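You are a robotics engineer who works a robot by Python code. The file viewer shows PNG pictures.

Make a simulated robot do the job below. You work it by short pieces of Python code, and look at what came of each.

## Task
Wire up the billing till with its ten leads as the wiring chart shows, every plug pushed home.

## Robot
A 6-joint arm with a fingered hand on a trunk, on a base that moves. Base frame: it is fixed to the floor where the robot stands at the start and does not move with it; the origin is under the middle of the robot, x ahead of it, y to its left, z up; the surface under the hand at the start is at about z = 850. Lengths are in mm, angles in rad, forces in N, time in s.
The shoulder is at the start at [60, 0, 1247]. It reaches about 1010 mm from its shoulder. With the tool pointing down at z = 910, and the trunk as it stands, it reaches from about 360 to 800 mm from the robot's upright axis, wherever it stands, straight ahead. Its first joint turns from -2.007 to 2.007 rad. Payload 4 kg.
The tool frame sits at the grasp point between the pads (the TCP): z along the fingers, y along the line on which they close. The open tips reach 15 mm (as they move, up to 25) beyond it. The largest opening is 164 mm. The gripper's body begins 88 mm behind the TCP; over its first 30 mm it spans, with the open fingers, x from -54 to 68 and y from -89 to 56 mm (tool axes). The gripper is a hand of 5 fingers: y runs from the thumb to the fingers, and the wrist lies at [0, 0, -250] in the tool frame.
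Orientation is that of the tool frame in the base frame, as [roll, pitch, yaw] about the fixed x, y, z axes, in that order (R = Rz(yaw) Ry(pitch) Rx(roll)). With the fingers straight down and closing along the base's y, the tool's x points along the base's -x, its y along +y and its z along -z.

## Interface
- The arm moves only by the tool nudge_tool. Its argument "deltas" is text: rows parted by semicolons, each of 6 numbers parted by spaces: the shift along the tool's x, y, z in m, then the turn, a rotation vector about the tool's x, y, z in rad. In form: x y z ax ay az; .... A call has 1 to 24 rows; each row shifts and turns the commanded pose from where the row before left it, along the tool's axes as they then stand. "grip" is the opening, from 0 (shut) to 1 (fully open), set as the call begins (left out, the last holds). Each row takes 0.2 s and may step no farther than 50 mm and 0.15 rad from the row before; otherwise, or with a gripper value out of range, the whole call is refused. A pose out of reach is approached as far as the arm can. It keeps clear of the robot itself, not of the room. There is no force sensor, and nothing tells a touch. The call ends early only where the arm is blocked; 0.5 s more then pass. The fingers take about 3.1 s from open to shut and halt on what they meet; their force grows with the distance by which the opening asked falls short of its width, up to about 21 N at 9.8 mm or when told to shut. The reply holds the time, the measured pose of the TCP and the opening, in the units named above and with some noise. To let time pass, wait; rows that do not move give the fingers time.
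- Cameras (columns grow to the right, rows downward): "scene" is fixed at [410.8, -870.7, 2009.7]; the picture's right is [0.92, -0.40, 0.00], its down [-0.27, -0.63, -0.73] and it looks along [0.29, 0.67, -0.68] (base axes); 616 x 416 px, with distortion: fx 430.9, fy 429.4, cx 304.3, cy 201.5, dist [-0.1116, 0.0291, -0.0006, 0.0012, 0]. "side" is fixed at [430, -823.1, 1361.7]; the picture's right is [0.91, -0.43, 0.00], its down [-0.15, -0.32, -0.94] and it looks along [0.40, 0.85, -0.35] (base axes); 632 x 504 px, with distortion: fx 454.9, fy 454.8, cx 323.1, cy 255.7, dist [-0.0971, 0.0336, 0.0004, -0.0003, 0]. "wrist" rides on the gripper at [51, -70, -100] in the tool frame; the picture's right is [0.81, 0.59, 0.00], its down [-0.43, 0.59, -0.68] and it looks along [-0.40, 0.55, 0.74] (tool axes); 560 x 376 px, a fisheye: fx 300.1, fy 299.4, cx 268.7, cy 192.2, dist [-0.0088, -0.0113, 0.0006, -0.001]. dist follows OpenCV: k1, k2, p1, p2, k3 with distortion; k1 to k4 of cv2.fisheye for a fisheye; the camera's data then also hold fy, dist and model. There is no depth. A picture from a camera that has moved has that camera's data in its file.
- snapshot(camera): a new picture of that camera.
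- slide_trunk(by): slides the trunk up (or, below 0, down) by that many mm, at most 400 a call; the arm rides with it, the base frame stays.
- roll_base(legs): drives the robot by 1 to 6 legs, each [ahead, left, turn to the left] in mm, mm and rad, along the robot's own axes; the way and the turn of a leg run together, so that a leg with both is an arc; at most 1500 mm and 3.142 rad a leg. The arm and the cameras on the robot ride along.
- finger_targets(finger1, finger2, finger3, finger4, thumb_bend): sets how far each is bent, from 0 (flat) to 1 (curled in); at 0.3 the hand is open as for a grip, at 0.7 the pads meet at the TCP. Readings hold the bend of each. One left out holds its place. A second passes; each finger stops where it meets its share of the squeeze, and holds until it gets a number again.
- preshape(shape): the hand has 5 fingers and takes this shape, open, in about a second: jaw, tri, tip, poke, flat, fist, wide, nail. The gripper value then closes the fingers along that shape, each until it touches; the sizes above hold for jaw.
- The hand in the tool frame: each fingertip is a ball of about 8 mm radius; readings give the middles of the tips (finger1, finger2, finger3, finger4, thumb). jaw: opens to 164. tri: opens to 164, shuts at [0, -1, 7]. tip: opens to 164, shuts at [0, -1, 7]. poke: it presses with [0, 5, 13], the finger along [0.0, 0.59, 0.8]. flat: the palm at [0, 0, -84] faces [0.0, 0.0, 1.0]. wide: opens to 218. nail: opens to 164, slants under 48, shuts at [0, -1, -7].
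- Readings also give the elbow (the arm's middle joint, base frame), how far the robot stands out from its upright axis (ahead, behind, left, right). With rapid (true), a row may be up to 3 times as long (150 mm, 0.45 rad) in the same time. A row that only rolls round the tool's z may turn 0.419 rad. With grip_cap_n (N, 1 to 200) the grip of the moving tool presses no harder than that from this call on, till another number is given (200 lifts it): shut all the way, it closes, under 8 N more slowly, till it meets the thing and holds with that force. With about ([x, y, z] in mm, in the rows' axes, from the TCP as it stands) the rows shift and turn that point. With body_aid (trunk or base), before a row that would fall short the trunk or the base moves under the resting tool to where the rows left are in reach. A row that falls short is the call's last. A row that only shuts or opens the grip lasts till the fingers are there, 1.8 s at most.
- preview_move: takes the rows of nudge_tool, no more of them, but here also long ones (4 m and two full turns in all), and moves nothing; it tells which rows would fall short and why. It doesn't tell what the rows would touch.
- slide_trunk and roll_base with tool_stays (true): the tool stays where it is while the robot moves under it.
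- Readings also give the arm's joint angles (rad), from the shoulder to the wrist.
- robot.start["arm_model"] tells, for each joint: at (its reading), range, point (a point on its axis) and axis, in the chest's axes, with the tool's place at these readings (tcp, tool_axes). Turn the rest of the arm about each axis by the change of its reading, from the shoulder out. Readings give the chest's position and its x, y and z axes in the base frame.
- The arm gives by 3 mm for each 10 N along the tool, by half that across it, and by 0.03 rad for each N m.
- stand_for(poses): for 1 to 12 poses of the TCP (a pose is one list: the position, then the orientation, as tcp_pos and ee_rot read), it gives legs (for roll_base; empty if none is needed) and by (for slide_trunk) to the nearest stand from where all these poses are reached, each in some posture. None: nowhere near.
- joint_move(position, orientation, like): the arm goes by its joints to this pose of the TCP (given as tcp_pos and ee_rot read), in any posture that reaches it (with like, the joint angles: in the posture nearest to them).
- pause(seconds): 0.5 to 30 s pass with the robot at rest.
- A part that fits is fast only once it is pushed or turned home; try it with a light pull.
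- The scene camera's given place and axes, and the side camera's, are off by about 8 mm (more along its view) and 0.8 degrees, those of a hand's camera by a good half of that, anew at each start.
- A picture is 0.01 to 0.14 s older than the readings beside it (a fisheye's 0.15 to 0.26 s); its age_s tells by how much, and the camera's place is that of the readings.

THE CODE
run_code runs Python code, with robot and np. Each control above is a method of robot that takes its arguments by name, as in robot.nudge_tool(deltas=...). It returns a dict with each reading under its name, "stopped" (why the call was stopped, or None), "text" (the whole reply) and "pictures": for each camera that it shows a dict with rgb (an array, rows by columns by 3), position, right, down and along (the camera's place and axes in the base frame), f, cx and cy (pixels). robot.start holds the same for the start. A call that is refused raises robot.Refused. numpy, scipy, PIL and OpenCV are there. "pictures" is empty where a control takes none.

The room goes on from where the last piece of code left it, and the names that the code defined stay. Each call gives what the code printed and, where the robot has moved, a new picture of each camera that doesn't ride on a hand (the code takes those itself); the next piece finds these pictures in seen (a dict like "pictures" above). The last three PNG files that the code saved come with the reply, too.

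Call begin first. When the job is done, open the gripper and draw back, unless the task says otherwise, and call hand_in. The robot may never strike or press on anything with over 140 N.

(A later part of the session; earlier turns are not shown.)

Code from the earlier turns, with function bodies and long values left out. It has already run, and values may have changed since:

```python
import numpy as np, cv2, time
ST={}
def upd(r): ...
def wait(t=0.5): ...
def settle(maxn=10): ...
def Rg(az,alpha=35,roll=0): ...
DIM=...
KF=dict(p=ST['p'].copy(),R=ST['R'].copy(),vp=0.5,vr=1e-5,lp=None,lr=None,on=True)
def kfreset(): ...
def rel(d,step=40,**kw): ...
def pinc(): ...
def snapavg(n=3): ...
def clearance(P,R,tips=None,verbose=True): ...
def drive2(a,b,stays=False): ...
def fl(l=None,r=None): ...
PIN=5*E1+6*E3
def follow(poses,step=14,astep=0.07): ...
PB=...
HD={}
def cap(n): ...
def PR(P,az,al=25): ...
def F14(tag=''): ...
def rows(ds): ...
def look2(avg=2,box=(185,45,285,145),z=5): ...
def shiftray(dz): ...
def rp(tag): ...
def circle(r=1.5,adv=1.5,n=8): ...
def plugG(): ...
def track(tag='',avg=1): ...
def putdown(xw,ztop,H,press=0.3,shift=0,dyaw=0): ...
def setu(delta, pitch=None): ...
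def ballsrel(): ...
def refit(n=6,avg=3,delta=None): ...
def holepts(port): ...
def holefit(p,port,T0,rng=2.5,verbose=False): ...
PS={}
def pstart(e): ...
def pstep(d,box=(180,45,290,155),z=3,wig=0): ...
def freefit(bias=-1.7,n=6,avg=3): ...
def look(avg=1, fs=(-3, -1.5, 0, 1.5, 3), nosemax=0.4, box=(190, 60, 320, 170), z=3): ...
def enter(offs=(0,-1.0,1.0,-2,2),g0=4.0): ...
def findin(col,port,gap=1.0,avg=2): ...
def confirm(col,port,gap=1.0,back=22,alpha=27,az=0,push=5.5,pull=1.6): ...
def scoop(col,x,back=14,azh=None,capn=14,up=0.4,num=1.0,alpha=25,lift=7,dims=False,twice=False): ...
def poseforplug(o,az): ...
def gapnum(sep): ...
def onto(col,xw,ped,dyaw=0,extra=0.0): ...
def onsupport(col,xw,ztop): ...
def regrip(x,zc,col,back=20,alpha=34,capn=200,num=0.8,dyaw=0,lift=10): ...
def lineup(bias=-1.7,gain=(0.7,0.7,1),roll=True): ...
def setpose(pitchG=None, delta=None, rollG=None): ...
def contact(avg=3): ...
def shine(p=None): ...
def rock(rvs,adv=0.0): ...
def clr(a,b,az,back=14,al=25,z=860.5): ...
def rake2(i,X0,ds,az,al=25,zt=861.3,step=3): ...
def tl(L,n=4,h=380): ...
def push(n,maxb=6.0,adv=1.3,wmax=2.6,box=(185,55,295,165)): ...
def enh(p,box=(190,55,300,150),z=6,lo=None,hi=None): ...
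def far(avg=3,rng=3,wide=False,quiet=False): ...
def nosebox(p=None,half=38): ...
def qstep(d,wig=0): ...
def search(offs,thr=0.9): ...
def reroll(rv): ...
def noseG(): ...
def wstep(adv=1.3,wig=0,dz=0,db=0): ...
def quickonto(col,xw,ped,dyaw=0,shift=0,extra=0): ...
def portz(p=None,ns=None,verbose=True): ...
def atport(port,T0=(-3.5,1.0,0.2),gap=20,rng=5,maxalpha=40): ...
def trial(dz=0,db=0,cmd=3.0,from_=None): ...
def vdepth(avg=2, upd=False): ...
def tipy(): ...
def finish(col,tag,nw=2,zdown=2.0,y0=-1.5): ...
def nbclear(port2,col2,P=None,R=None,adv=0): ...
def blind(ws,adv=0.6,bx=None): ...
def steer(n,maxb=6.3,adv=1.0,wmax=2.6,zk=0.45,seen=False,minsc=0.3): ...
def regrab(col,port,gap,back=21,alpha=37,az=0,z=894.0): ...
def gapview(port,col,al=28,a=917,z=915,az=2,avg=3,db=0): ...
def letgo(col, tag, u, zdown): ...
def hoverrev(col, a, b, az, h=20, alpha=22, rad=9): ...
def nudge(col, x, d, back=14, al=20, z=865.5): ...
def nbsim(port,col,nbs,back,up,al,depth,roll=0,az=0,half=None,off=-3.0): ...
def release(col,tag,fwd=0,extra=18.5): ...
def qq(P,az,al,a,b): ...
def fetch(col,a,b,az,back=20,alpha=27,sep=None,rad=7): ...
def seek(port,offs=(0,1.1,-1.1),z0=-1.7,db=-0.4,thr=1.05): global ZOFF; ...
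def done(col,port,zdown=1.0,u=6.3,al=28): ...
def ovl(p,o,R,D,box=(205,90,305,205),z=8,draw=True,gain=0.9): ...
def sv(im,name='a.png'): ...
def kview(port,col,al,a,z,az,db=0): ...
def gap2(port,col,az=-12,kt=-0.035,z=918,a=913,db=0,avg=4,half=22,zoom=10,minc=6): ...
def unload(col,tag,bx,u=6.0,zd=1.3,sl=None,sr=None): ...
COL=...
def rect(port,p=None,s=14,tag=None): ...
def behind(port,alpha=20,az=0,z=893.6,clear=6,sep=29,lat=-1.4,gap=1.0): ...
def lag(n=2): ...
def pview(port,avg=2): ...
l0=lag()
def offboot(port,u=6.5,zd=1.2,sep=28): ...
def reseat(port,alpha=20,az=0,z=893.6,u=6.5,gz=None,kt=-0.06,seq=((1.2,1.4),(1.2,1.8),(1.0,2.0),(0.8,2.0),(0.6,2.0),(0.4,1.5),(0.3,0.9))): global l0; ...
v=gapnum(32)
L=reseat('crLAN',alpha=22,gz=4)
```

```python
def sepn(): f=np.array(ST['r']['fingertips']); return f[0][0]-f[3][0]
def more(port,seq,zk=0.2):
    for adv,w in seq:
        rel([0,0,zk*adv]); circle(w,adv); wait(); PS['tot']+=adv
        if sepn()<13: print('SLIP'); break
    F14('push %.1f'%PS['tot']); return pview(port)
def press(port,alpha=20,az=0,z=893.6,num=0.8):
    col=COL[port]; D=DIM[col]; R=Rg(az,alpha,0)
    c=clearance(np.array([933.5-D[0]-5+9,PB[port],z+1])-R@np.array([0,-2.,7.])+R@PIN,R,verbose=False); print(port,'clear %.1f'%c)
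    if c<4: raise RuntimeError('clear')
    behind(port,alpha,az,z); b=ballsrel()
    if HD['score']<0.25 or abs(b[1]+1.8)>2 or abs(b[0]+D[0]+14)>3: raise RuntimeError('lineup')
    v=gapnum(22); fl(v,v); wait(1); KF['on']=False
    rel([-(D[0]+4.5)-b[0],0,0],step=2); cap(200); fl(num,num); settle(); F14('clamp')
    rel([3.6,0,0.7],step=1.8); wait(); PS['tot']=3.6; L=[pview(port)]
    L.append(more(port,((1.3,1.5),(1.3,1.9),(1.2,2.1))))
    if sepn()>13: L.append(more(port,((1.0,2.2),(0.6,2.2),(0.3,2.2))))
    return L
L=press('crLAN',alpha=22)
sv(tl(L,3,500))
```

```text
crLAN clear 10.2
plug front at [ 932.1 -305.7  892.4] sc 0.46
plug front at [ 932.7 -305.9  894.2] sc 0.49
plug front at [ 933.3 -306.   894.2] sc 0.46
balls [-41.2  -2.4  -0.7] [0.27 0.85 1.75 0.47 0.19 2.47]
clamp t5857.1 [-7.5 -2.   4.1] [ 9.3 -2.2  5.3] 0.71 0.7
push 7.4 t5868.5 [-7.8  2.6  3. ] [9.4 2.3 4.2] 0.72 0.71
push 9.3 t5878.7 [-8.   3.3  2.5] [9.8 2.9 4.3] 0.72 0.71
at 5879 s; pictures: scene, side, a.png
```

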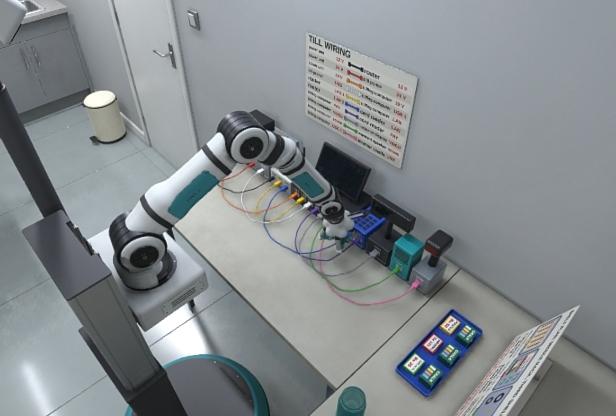

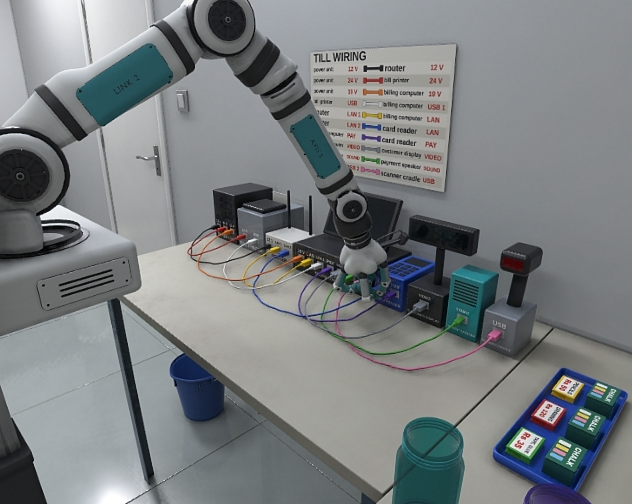

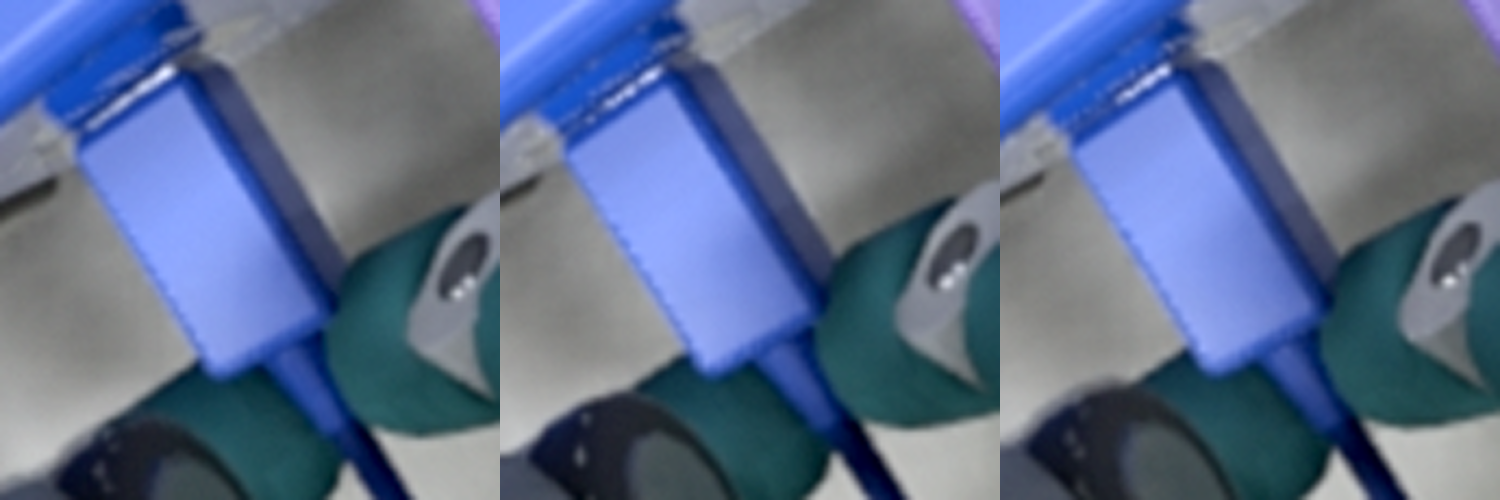

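```python
rel([0,-1.2,0.9]); L=[more('crLAN',((0.4,2.2),)),more('crLAN',((0.3,2.0),)),more('crLAN',((0.2,1.5),(0.2,0.8)))]
sv(tl(L,3,500))
```

```text
push 9.7 t5882.6 [-7.7  3.2  2.6] [8.4 4.  2.6] 0.72 0.71
push 10.0 t5886.2 [-7.7  3.2  2.6] [8.4 4.  2.6] 0.72 0.71
push 10.4 t5892.4 [-7.5  4.2  3.3] [8.4 4.  2.6] 0.72 0.71
at 5893 s; pictures: scene, side, a.png
```

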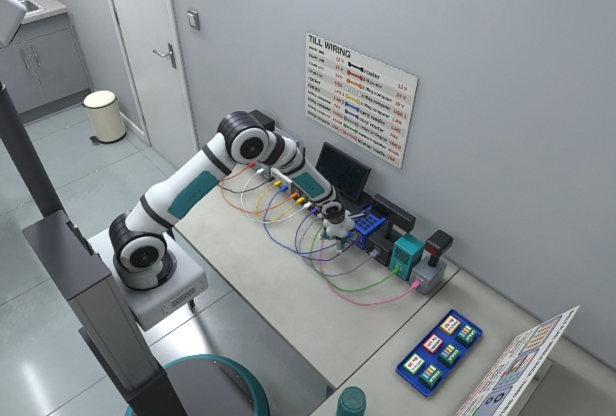

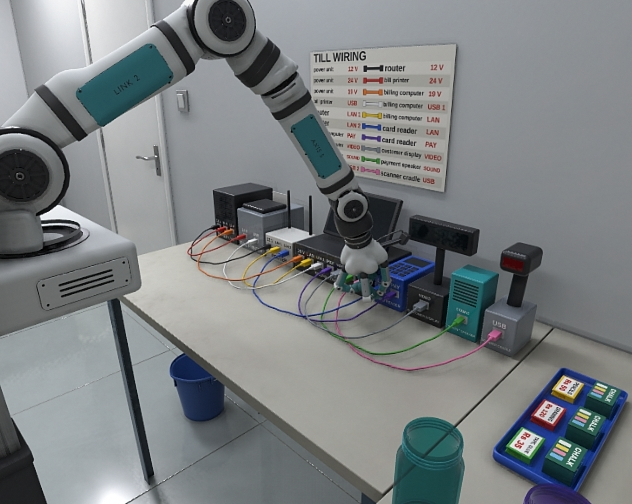

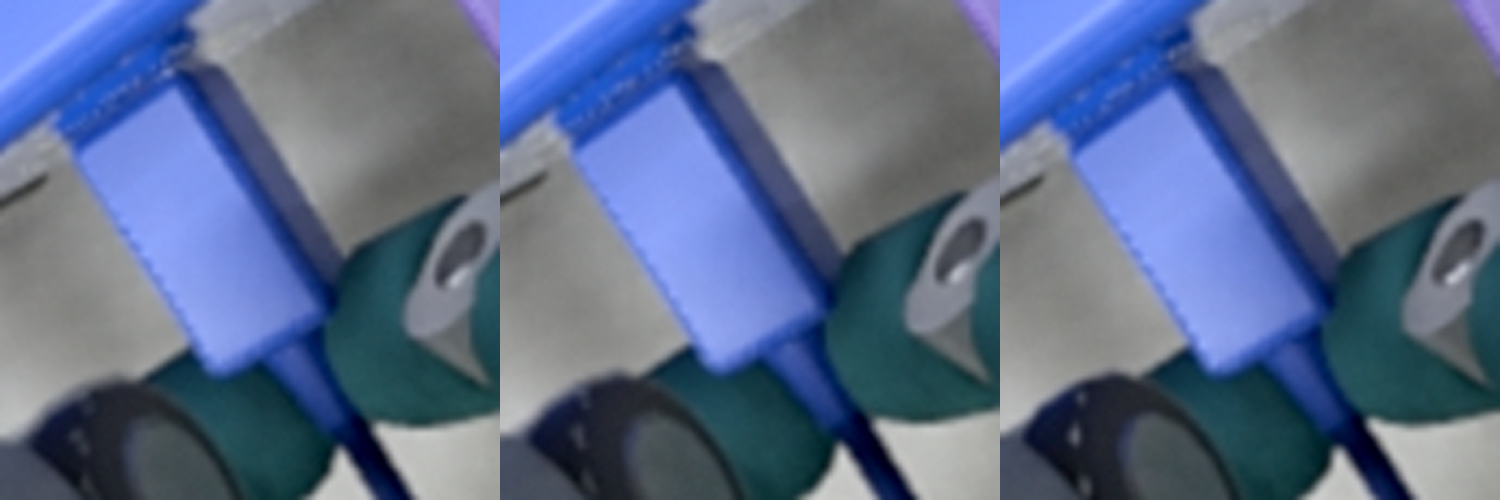

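```python
def offboot(port,u=6.5,zd=1.2,sep=27):
    for k in range(2): rel([-u/2,0,-zd/2],step=2); wait()
    F14('unl'); cap(14); v=gapnum(sep); fl(v,v); wait(0.6); rel([-6,0,0],step=3); F14('open'); im=pview(port)
    rel([-3,0,12],step=4); rel([-3,0,14],step=7); KF['on']=True; wait(); kfreset(); return im
def fin(port,u=7.0,zd=1.5,gz=2,tail=((0.2,1.5),(0.2,0.8))):
    if tail: more(port,tail)
    im=offboot(port,u,zd); gap2(port,COL[port],az=gz,z=920,a=910,kt=-0.06,minc=7); rel([-45,0,12],step=12); return rect(port)
L0=[fin('crLAN',7.6,1.6,4,tail=None)]
follow([PR((825,-300,955),3,22)],step=18,astep=0.08); wait()
drive2(208,10)
follow([PR((835,-172,945),0,21)],step=18,astep=0.08); wait()
L=press('cVID',alpha=21)
print(nbclear('cSND','green'),nbclear('cPAY','purple'))
sv(tl(L0+L,4,400))
```

```text
unl t5895.2 [-7.  -0.6  2.5] [8.8 0.4 4.7] 0.71 0.71
open t5898.1 [-13.6  -4.    5.7] [12.6 -2.7  6.1] 0.67 0.68
crLAN al 24 z 920 k -0.07 clear 14; t 5910.0 p [818.23 -99.03 957.9 ] z [ 0.38  0.03 -0.93] y [-0.92 -0.05 -0.38] q [0.298, 0.609, 0.0, 2.011, 0.679, 0.195, 2.182] base [207.47   6.85   0.05] chest 1254.3
cVID clear 16.0
plug front at [ 931.7 -171.   891.8] sc 0.22
plug front at [ 932.1 -171.1  893.5] sc 0.29
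plug front at [ 932.8 -170.4  892.1] sc 0.33
balls [-41.9  -2.7   1.5] [0.39 0.88 1.67 0.49 0.27 2.35]
clamp t5927.5 [-6.6 -0.5  4. ] [ 9.7 -2.1  6.1] 0.71 0.69
push 7.4 t5938.4 [-7.1  2.7  2.6] [10.2  3.3  4.7] 0.72 0.7
push 9.3 t5948.0 [-7.1  2.7  2.6] [10.3  3.8  4.6] 0.72 0.7
(np.float64(8.8), 0) (np.float64(12.6), 3)
at 5949 s; pictures: scene, side, a.png
```

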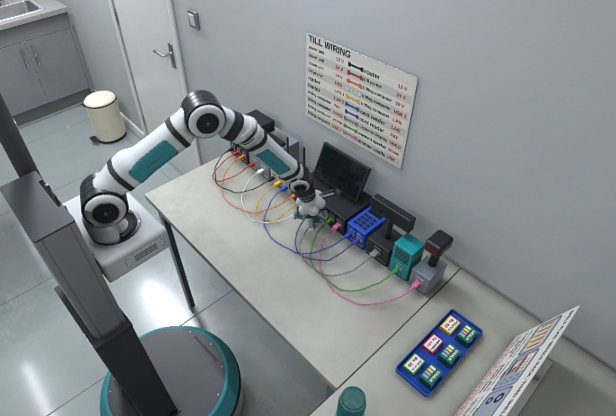

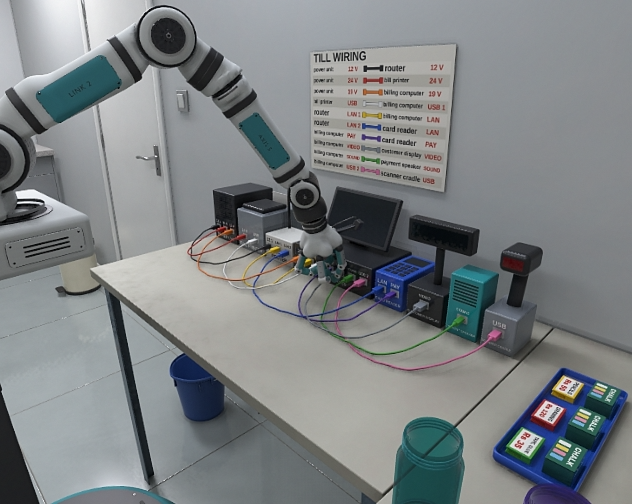

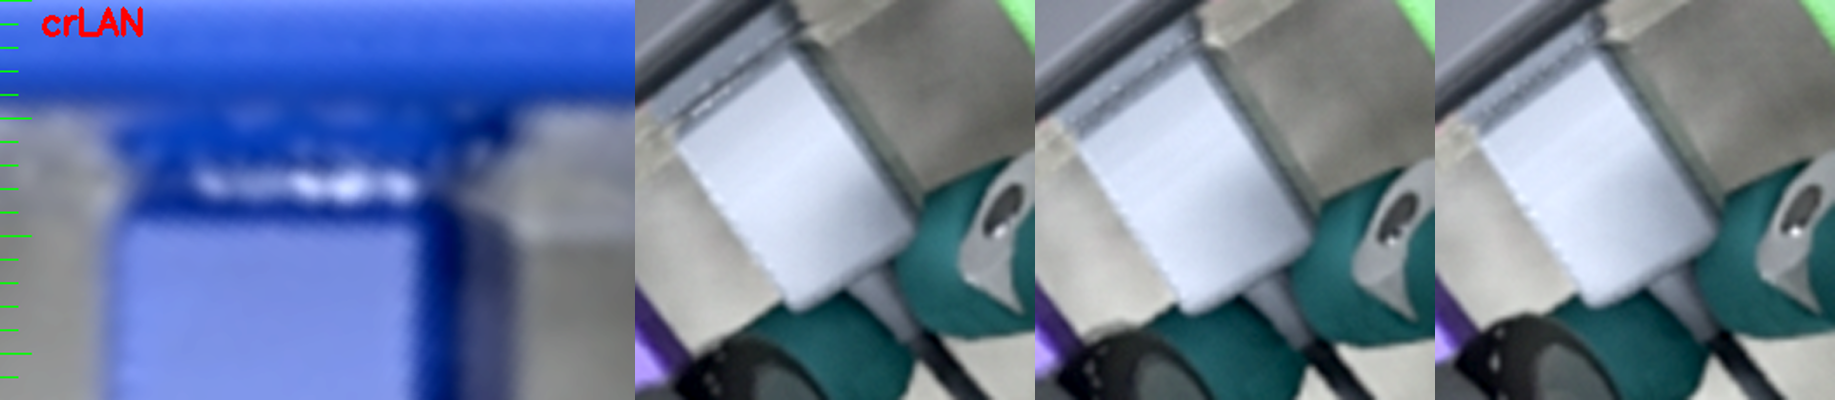

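```python
L0=[fin('cVID',6.8,1.4,2)]
follow([PR((845,-210,940),0,21)],step=18,astep=0.08); wait()
L=press('cSND',alpha=21,num=0.73)
print(nbclear('cUSB2','pink'),nbclear('cVID','gray'))
sv(tl(L0+L,4,400))
```

```text
push 9.7 t5954.6 [-6.9  3.6  3.4] [10.3  3.8  4.6] 0.72 0.7
unl t5957.4 [-6.9  0.3  4.1] [9.8 0.8 5.7] 0.72 0.7
open t5960.4 [-13.5  -4.1   5.8] [13.7 -2.9  6.7] 0.67 0.67
cVID al 22 z 920 k -0.04 clear 19; cSND clear 16.8
plug front at [ 932.8 -209.2  892.9] sc 0.49
plug front at [ 932.7 -208.7  892.5] sc 0.42
plug front at [ 931.8 -208.7  892.8] sc 0.43
balls [-40.4  -0.6   0.3] [0.45 0.91 1.61 0.49 0.3  2.29]
clamp t5984.4 [-7.5 -2.7  6.5] [10.1 -1.8  7.1] 0.71 0.69
push 7.4 t5996.2 [-5.   1.2  3.2] [11.4  1.8  6.1] 0.72 0.69
push 9.3 t6006.4 [-4.1  1.4  2.1] [13.3  1.8  6.7] 0.73 0.68
(np.float64(5.2), 0) (np.float64(10.0), 3)
at 6007 s; pictures: scene, side, a.png
```

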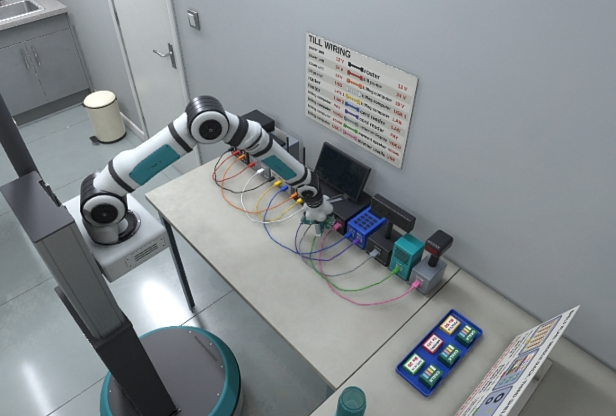

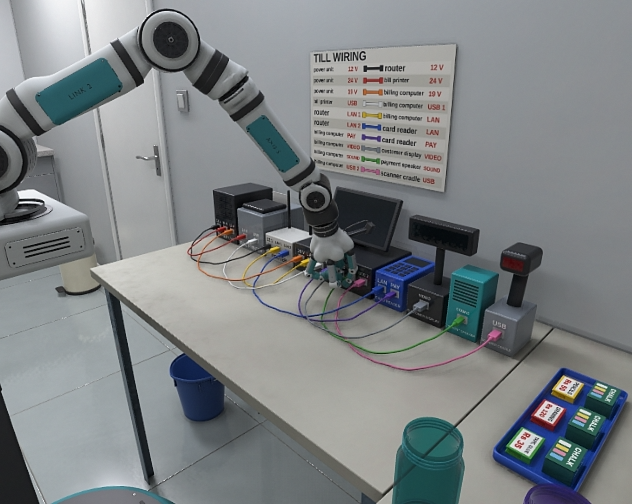

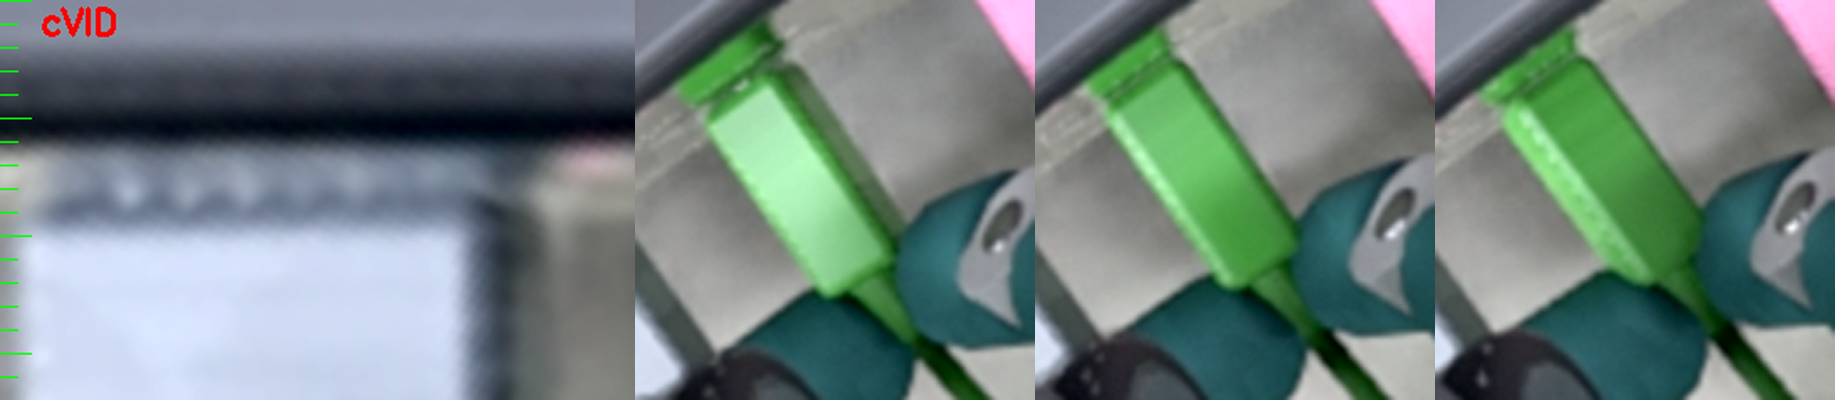

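```python
def circ(r,adv,sgn=1,n=8):
    th=np.linspace(0,2*np.pi,n+1); pts=[np.zeros(3)]+[np.array([adv*(i+1)/(n+2),sgn*r*np.sin(t),r*np.cos(t)]) for i,t in enumerate(th)]+[np.array([adv,0,0])]
    rows(np.diff(np.array(pts),axis=0))
L=[]
for k in range(3):
    circ(2.2,0,-1); wait(); F14(); L.append(pview('cSND'))
sv(tl(L,3,500))
```

```text
t6009.6 [-3.7  1.3  3.4] [14.2  2.5  7.4] 0.72 0.67
 t6012.8 [-3.7  1.3  3.4] [14.2  2.5  7.4] 0.72 0.67
 t6016.1 [-3.8  0.6  3.8] [14.2  2.5  7.4] 0.72 0.67
at 6017 s; pictures: scene, side, a.png
```

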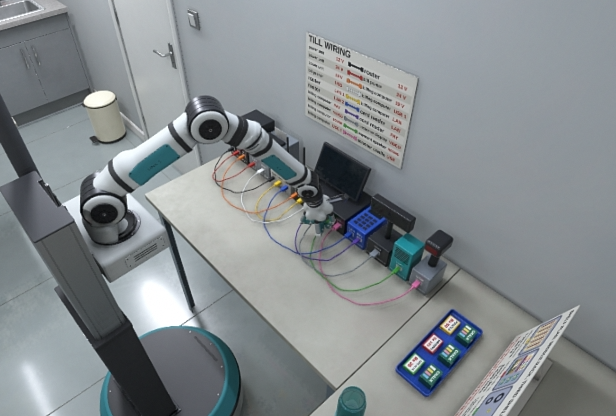

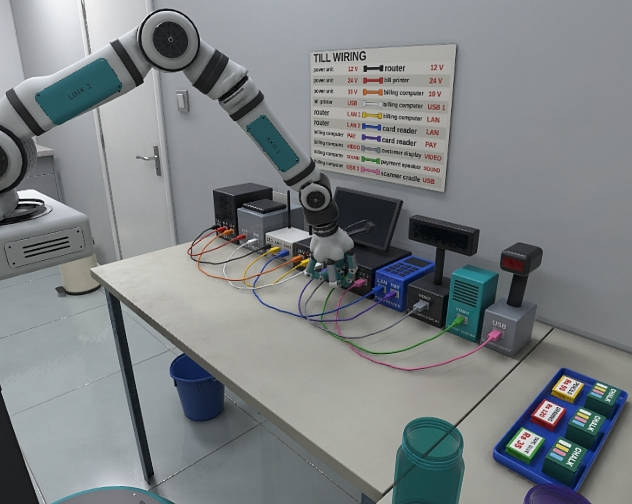

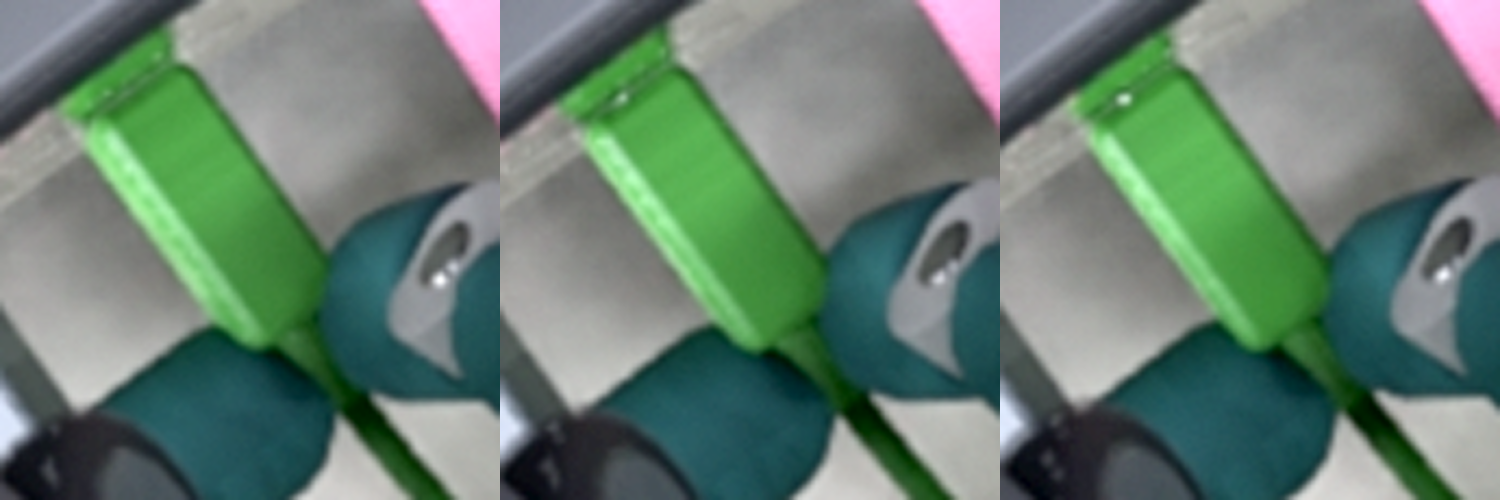

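```python
L=[]
rel([0,2.0,0])
for k in range(3):
    circ(2.2,0,-1); circ(2.2,0,-1); wait(); F14(); L.append(pview('cSND'))
sv(tl(L,3,500))
```

```text
t6021.9 [-2.2  0.7  4.6] [12.9  2.   7. ] 0.72 0.67
 t6027.6 [-4.1  0.8  4.1] [12.9  2.   7. ] 0.72 0.68
 t6033.2 [-4.4  1.2  3.4] [12.6  3.   7.1] 0.72 0.68
at 6034 s; pictures: scene, side, a.png
```

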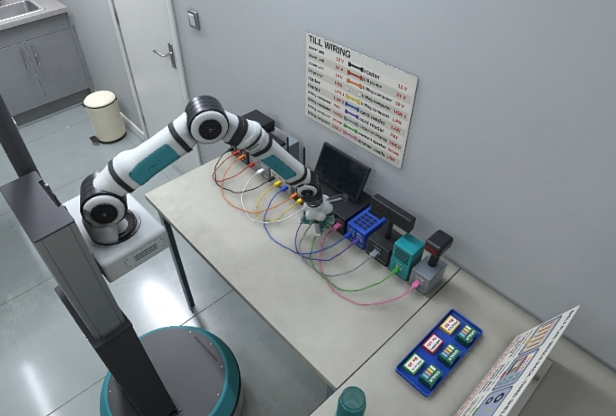

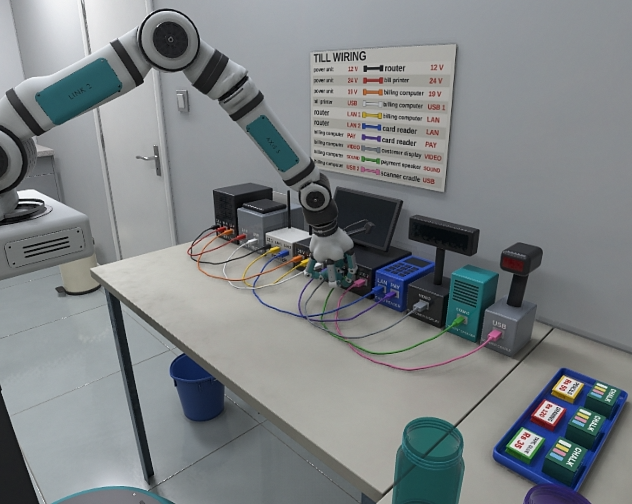

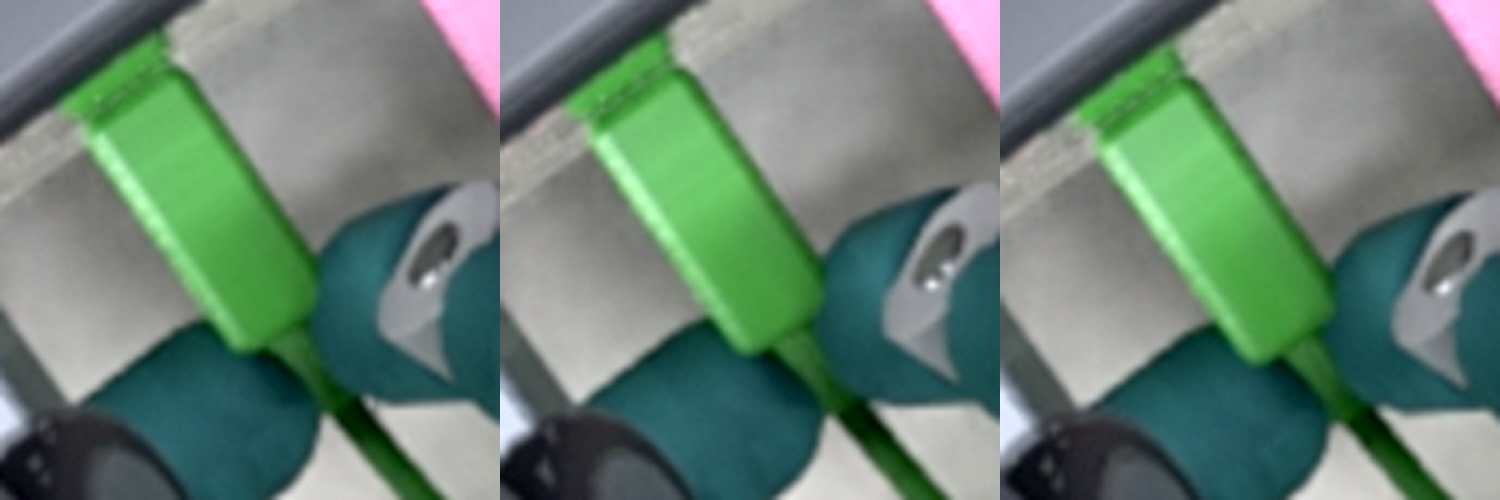

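```python
def offboot(port,u=6.5,zd=1.2,dopen=4.3):
    for k in range(2): rel([-u/2,0,-zd/2],step=2); wait()
    F14('unl'); f=np.array(ST['r']['fingertips']); cap(14); fl(gapnum(2*(dopen-f[3][0])),gapnum(2*(dopen+f[0][0]))); wait(0.6); rel([-6,0,0],step=3); F14('open'); im=pview(port)
    rel([-3,0,12],step=4); rel([-3,0,14],step=7); KF['on']=True; wait(); kfreset(); v=gapnum(30); fl(v,v); return im
circ(1.4,0.1,-1); circ(0.8,0.1,-1)
L0=[fin('cSND',6.5,1.4,2,tail=None)]
gap2('cUSB2','pink',az=2,z=920,a=910,kt=-0.06); gap2('cVID','gray',az=2,z=920,a=910,kt=-0.06); gap2('cPAY','purple',az=2,z=920,a=910,kt=-0.06); rel([-45,0,12],step=12)
sv(tl(L0+[rect(k) for k in ('cUSB2','cVID','cPAY')],4,300))
```

```text
unl t6040.3 [-3.7 -2.9  5.1] [13.3 -0.6  8.2] 0.71 0.67
open t6044.1 [-6.5 -1.5  7.4] [16.9 -4.6  7.8] 0.7 0.65
cSND al 22 z 920 k -0.04 clear 18; cUSB2 al 22 z 920 k -0.04 clear 18; cVID al 22 z 920 k -0.05 clear 18; cPAY al 22 z 920 k -0.04 clear 18;
at 6065 s; pictures: scene, side, a.png
```

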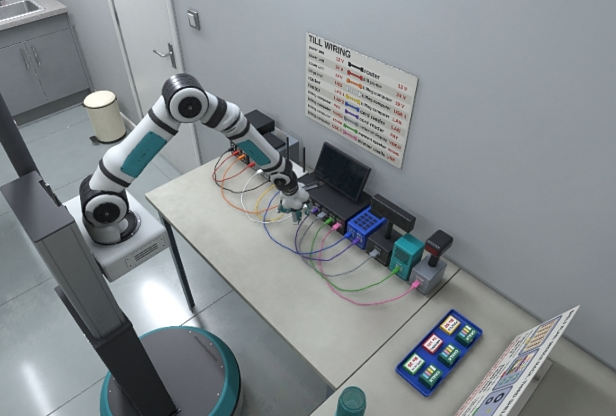

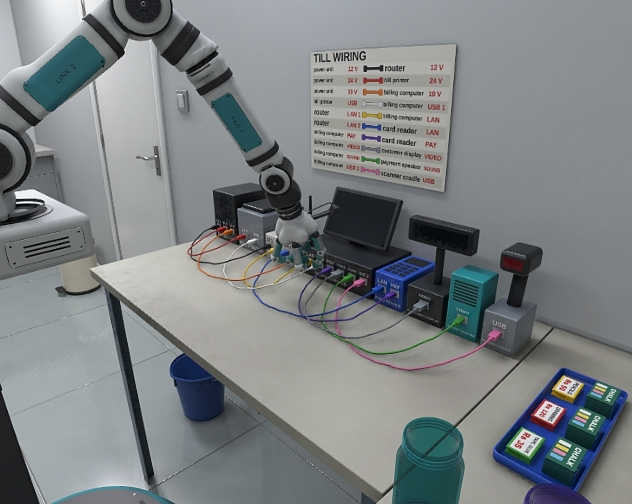

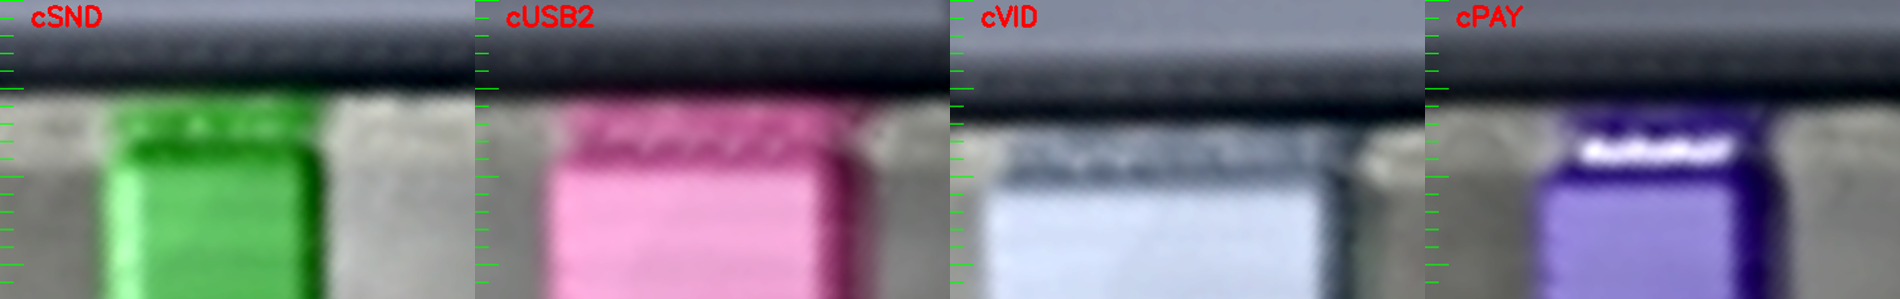

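```python
port='cPAY'; follow([PR((850,-134,940),0,21)],step=18,astep=0.08); wait()
im=behind(port,21,0,893.5,lat=-2.0); b=ballsrel()
assert HD['score']>0.25 and abs(b[1]+2)<1.6
v=gapnum(21); fl(v,v); wait(1); KF['on']=False; l0=lag()
rel([-(26.6+7.5)-b[0],0,0],step=2); cap(200); fl(0.697,0.697); settle(); F14('hold'); L=[pview(port)]
for d in (2,1.5,1.2):
    rel([d,0,0.1*d],step=2); print(d,(lag()-l0).round(1),end=' '); F14(); L.append(pview(port))
sv(tl(L,4,460))
```

```text
plug front at [ 932.5 -133.2  893.5] sc 0.44
plug front at [ 932.5 -133.7  893. ] sc 0.43
plug front at [ 931.6 -134.4  892.9] sc 0.52
balls [-39.7   0.1   0.9] [0.32 0.86 1.71 0.41 0.24 2.48]
Traceback (most recent call last):
  File "code436", line 3, in <module>
    assert HD['score']>0.25 and abs(b[1]+2)<1.6
           ^^^^^^^^^^^^^^^^^^^^^^^^^^^^^^^^^^^^
AssertionError
at 6075 s; pictures: scene, side
```

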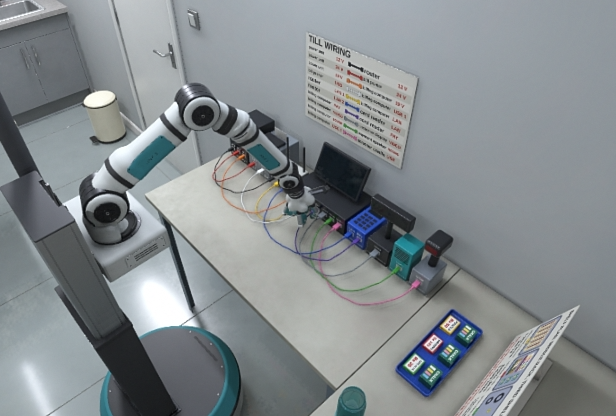

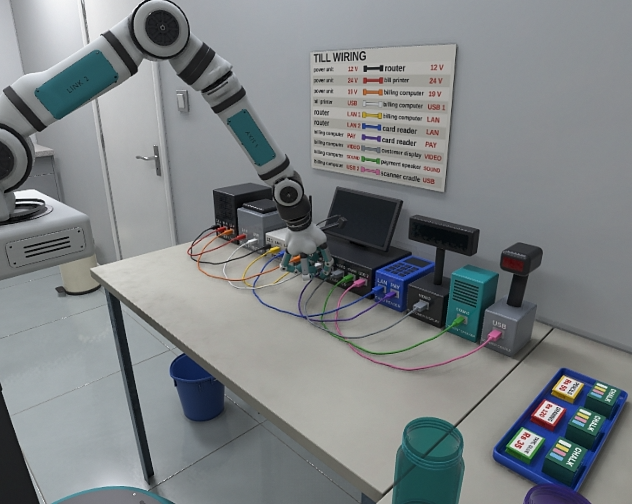

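```python
rel([0,-1.8,0]); v=gapnum(23); fl(v,v); wait(1); findin('purple',port,1.0); b=ballsrel(); print(b); F14()
sv(tl([im,enh(snapavg(2),box=(170,50,330,210),z=4)],2,640))
```

```text
plug front at [ 932.6 -133.9  892.2] sc 0.44
[-42.1  -2.5   1.7]
 t6077.7 [-11.5  -3.7   6.3] [12.1 -3.2  6.5] 0.68 0.68
at 6078 s; pictures: scene, side, a.png
```

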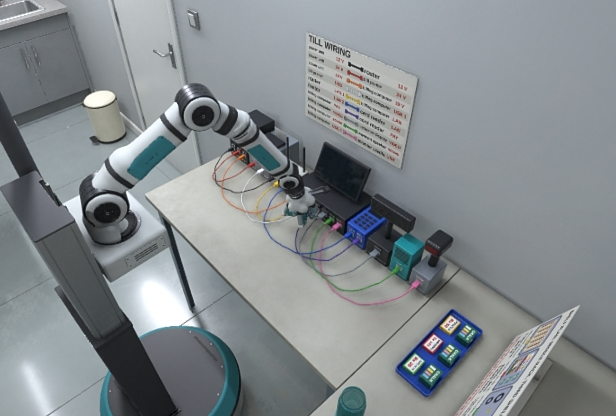

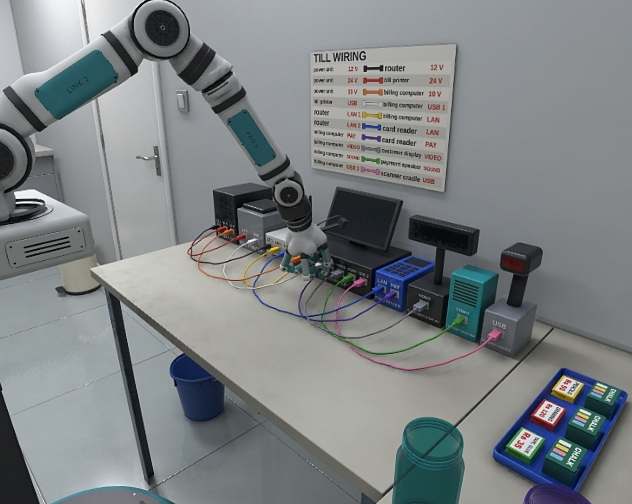

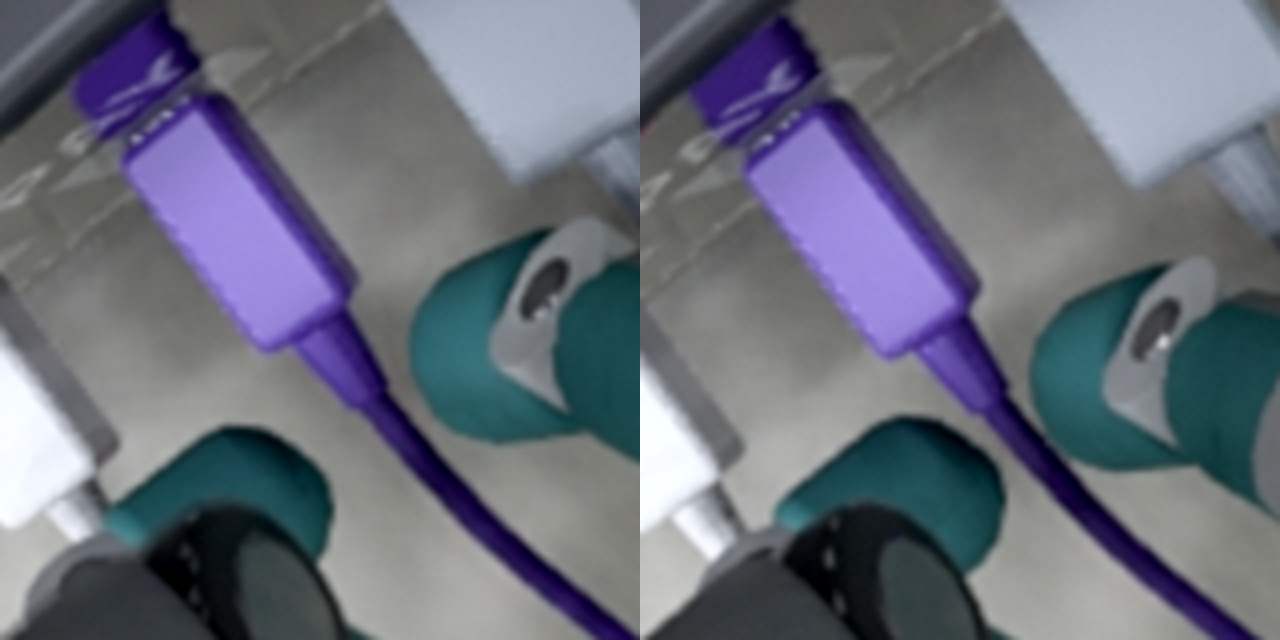

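```python
KF['on']=False; l0=lag()
rel([6.5,0,-0.4],step=2); cap(200); fl(0.697,0.697); settle(); F14('hold'); L=[pview(port)]
for d in (2,1.5,1.2):
    rel([d,0,0.1*d],step=2); print(d,(lag()-l0).round(1),end=' '); F14(); L.append(pview(port))
sv(tl(L,4,460))
```

```text
hold t6082.7 [-10.5  -4.    7.4] [10.  -3.5  6.7] 0.69 0.68
2 [ 1.  -0.7 -2.6]  t6085.1 [-10.5  -4.    7.4] [ 9.2 -3.   8.1] 0.69 0.69
1.5 [-0.2 -0.1 -1.2]  t6087.2 [-10.2  -3.2   5.9] [ 9.1 -1.4  7.3] 0.69 0.69
1.2 [ 1.4 -1.6 -2.1]  t6089.0 [-10.2  -3.2   5.9] [ 9.1 -1.4  7.3] 0.69 0.69
at 6089 s; pictures: scene, side, a.png
```

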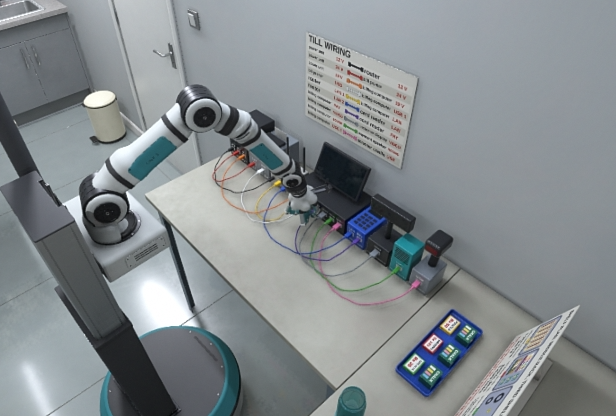

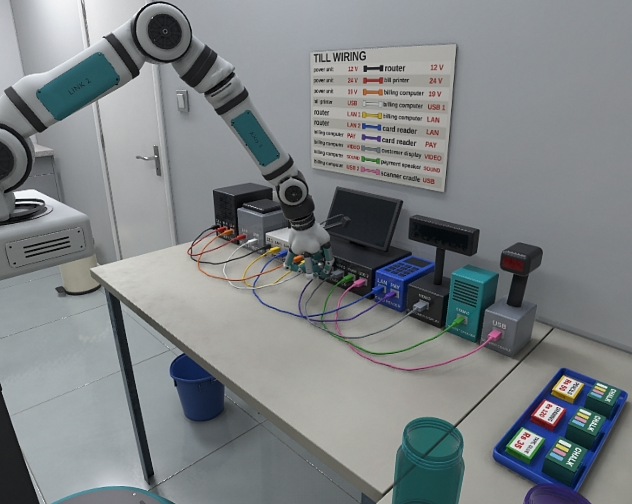

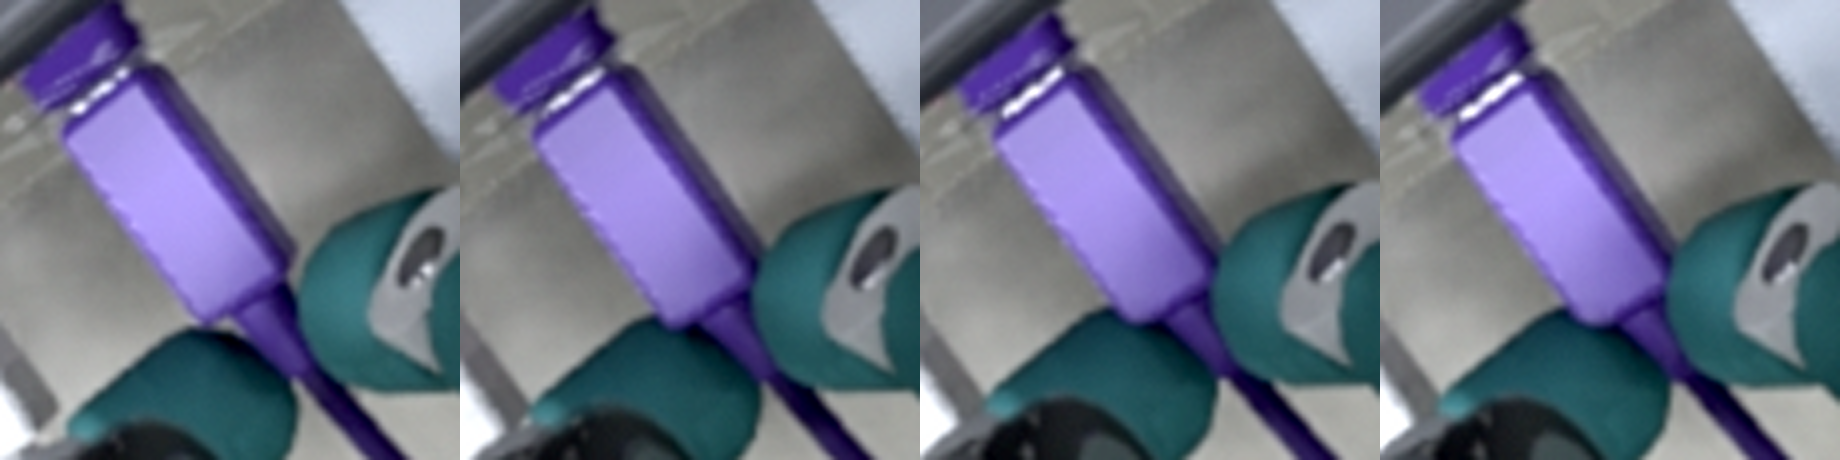

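```python
PS['tot']=0; L=[]; rel([1.2,0.6,0.2])
for s in ((1.0,1.0),(1.0,1.3),(0.8,1.5)):
    L.append(more(port,(s,))); print((lag()-l0).round(1))
    if sepn()>22.5: break
sv(tl(L,4,500))
```

```text
push 1.0 t6093.3 [-10.9  -3.2   7.9] [12.3 -7.4  8.5] 0.68 0.67
[ 2.9 -0.9 -1.7]
at 6095 s; pictures: scene, side, a.png
```

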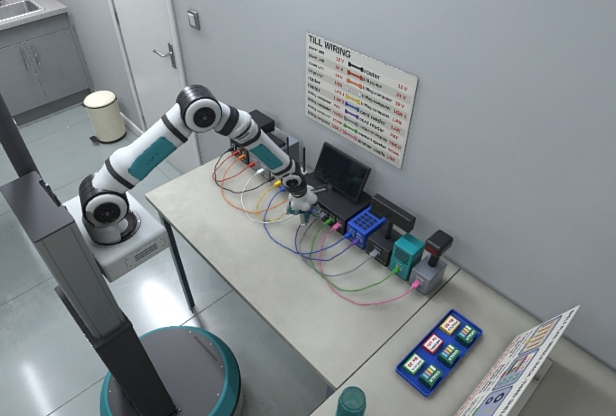

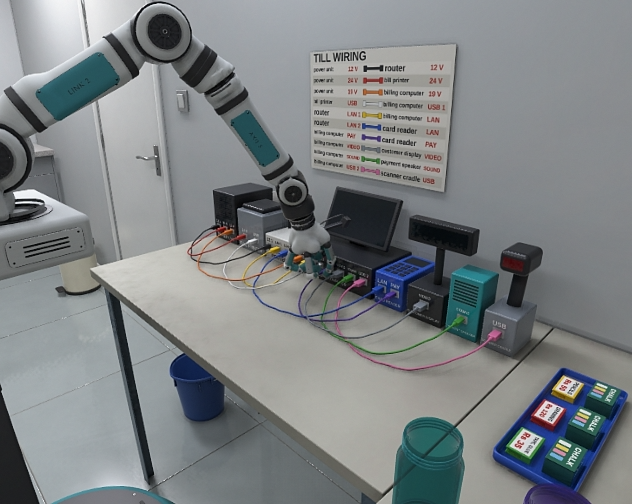

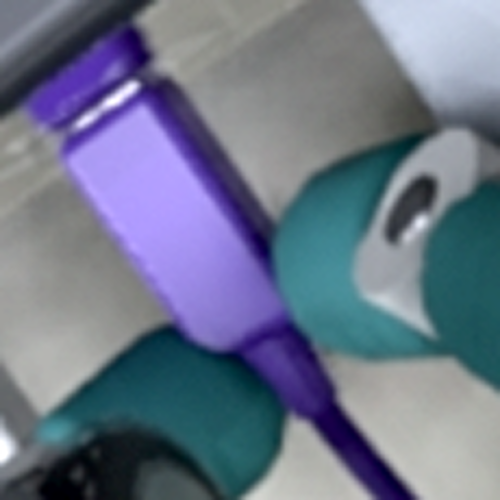

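```python
print(nbclear('cVID','gray'),nbclear('cUSB1','white'))
rel([-3,0,0],step=1.5); cap(14); fl(gapnum(25),gapnum(27)); wait(0.6); rel([-6,0,0],step=2); wait(); F14()
for half in (12.2,14.5,15.5):
    for back in (22,24):
        print(half,back,[nbsim('cPAY','purple',[('cUSB1','white'),('cVID','gray')],back,up,al,6.9,half=half,off=-2) for up,al in ((0.5,21),(1.5,21),(1.5,28))])
sv(pview(port))
```

```text
(np.float64(-0.7), 0) (np.float64(6.3), 3)
 t6099.6 [-14.  -4.   6.] [13.  -4.5  7.4] 0.67 0.67
12.2 22 [[5.5, -0.2], [6.1, 0.5], [6.0, 0.4]]
12.2 24 [[5.5, -0.2], [6.1, 0.5], [6.0, 0.4]]
14.5 22 [[4.2, -1.5], [4.8, -1.0], [4.7, -1.0]]
14.5 24 [[4.2, -1.5], [4.8, -1.0], [4.7, -1.0]]
15.5 22 [[3.6, -2.2], [4.2, -1.6], [4.1, -1.6]]
15.5 24 [[3.6, -2.2], [4.2, -1.6], [4.1, -1.6]]
at 6100 s; pictures: scene, side, a.png
```

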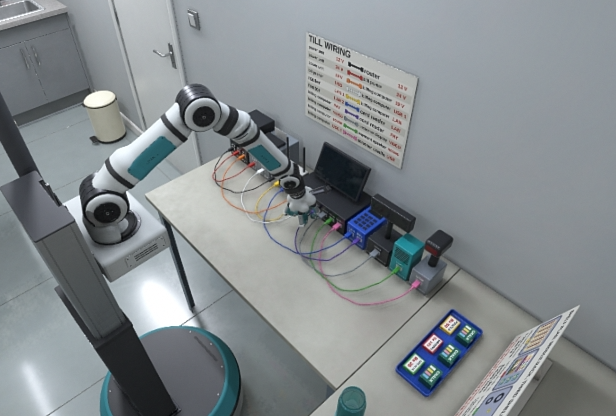

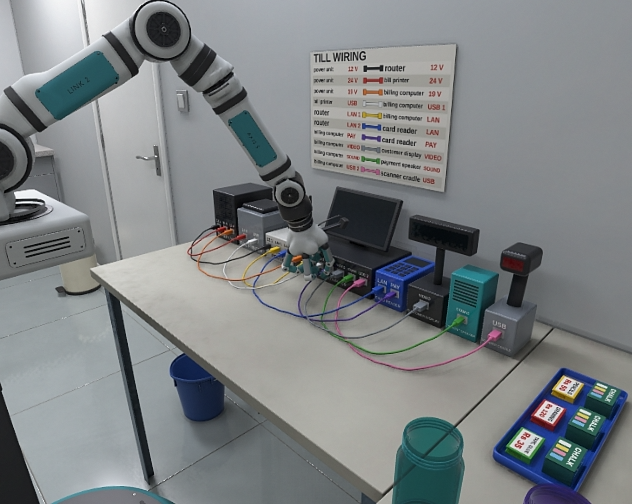

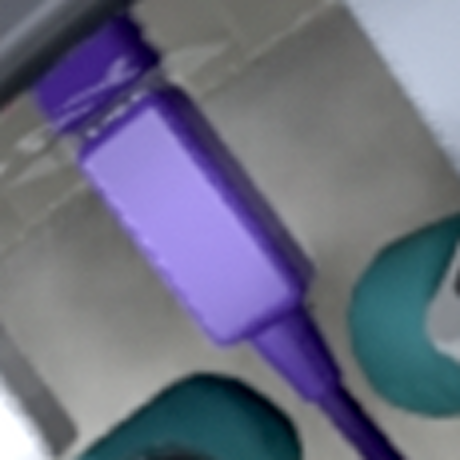

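```python
v=gapnum(22); fl(v,v); wait(1); findin('purple',port,1.0); b=ballsrel(); print(b, pinc())
rel([-(26.6+5.3)-b[0],np.clip(-2-b[1],-1,1),0],step=2); cap(200); fl(0.725,0.725); settle(); F14('clamp'); L=[pview(port)]
rel([3.4,0,0.8],step=1.7); wait(); PS['tot']=3.4; F14(); L.append(pview(port))
for s in ((1.2,1.3),(1.2,1.6)):
    L.append(more(port,(s,),zk=0.25))
    if not 13.5<sepn()<21: break
print(nbclear('cVID','gray'))
sv(tl(L,4,460))
```

```text
plug front at [ 932.3 -133.3  893.5] sc 0.53
[-37.2  -1.4   0.8] [ 896.37 -136.64  895.31]
clamp t6106.6 [-8.8 -1.5  6.9] [ 7.7 -1.8  5.8] 0.69 0.7
 t6108.7 [-8.9 -1.7  7.7] [ 7.7 -1.6  4.6] 0.7 0.71
push 4.6 t6112.3 [-6.7 -0.9  6.4] [ 7.4 -1.2  5.1] 0.7 0.71
push 5.8 t6116.0 [-6.7 -0.9  6.4] [ 7.5 -1.2  6.4] 0.7 0.71
(np.float64(3.9), 0)
at 6117 s; pictures: scene, side, a.png
```

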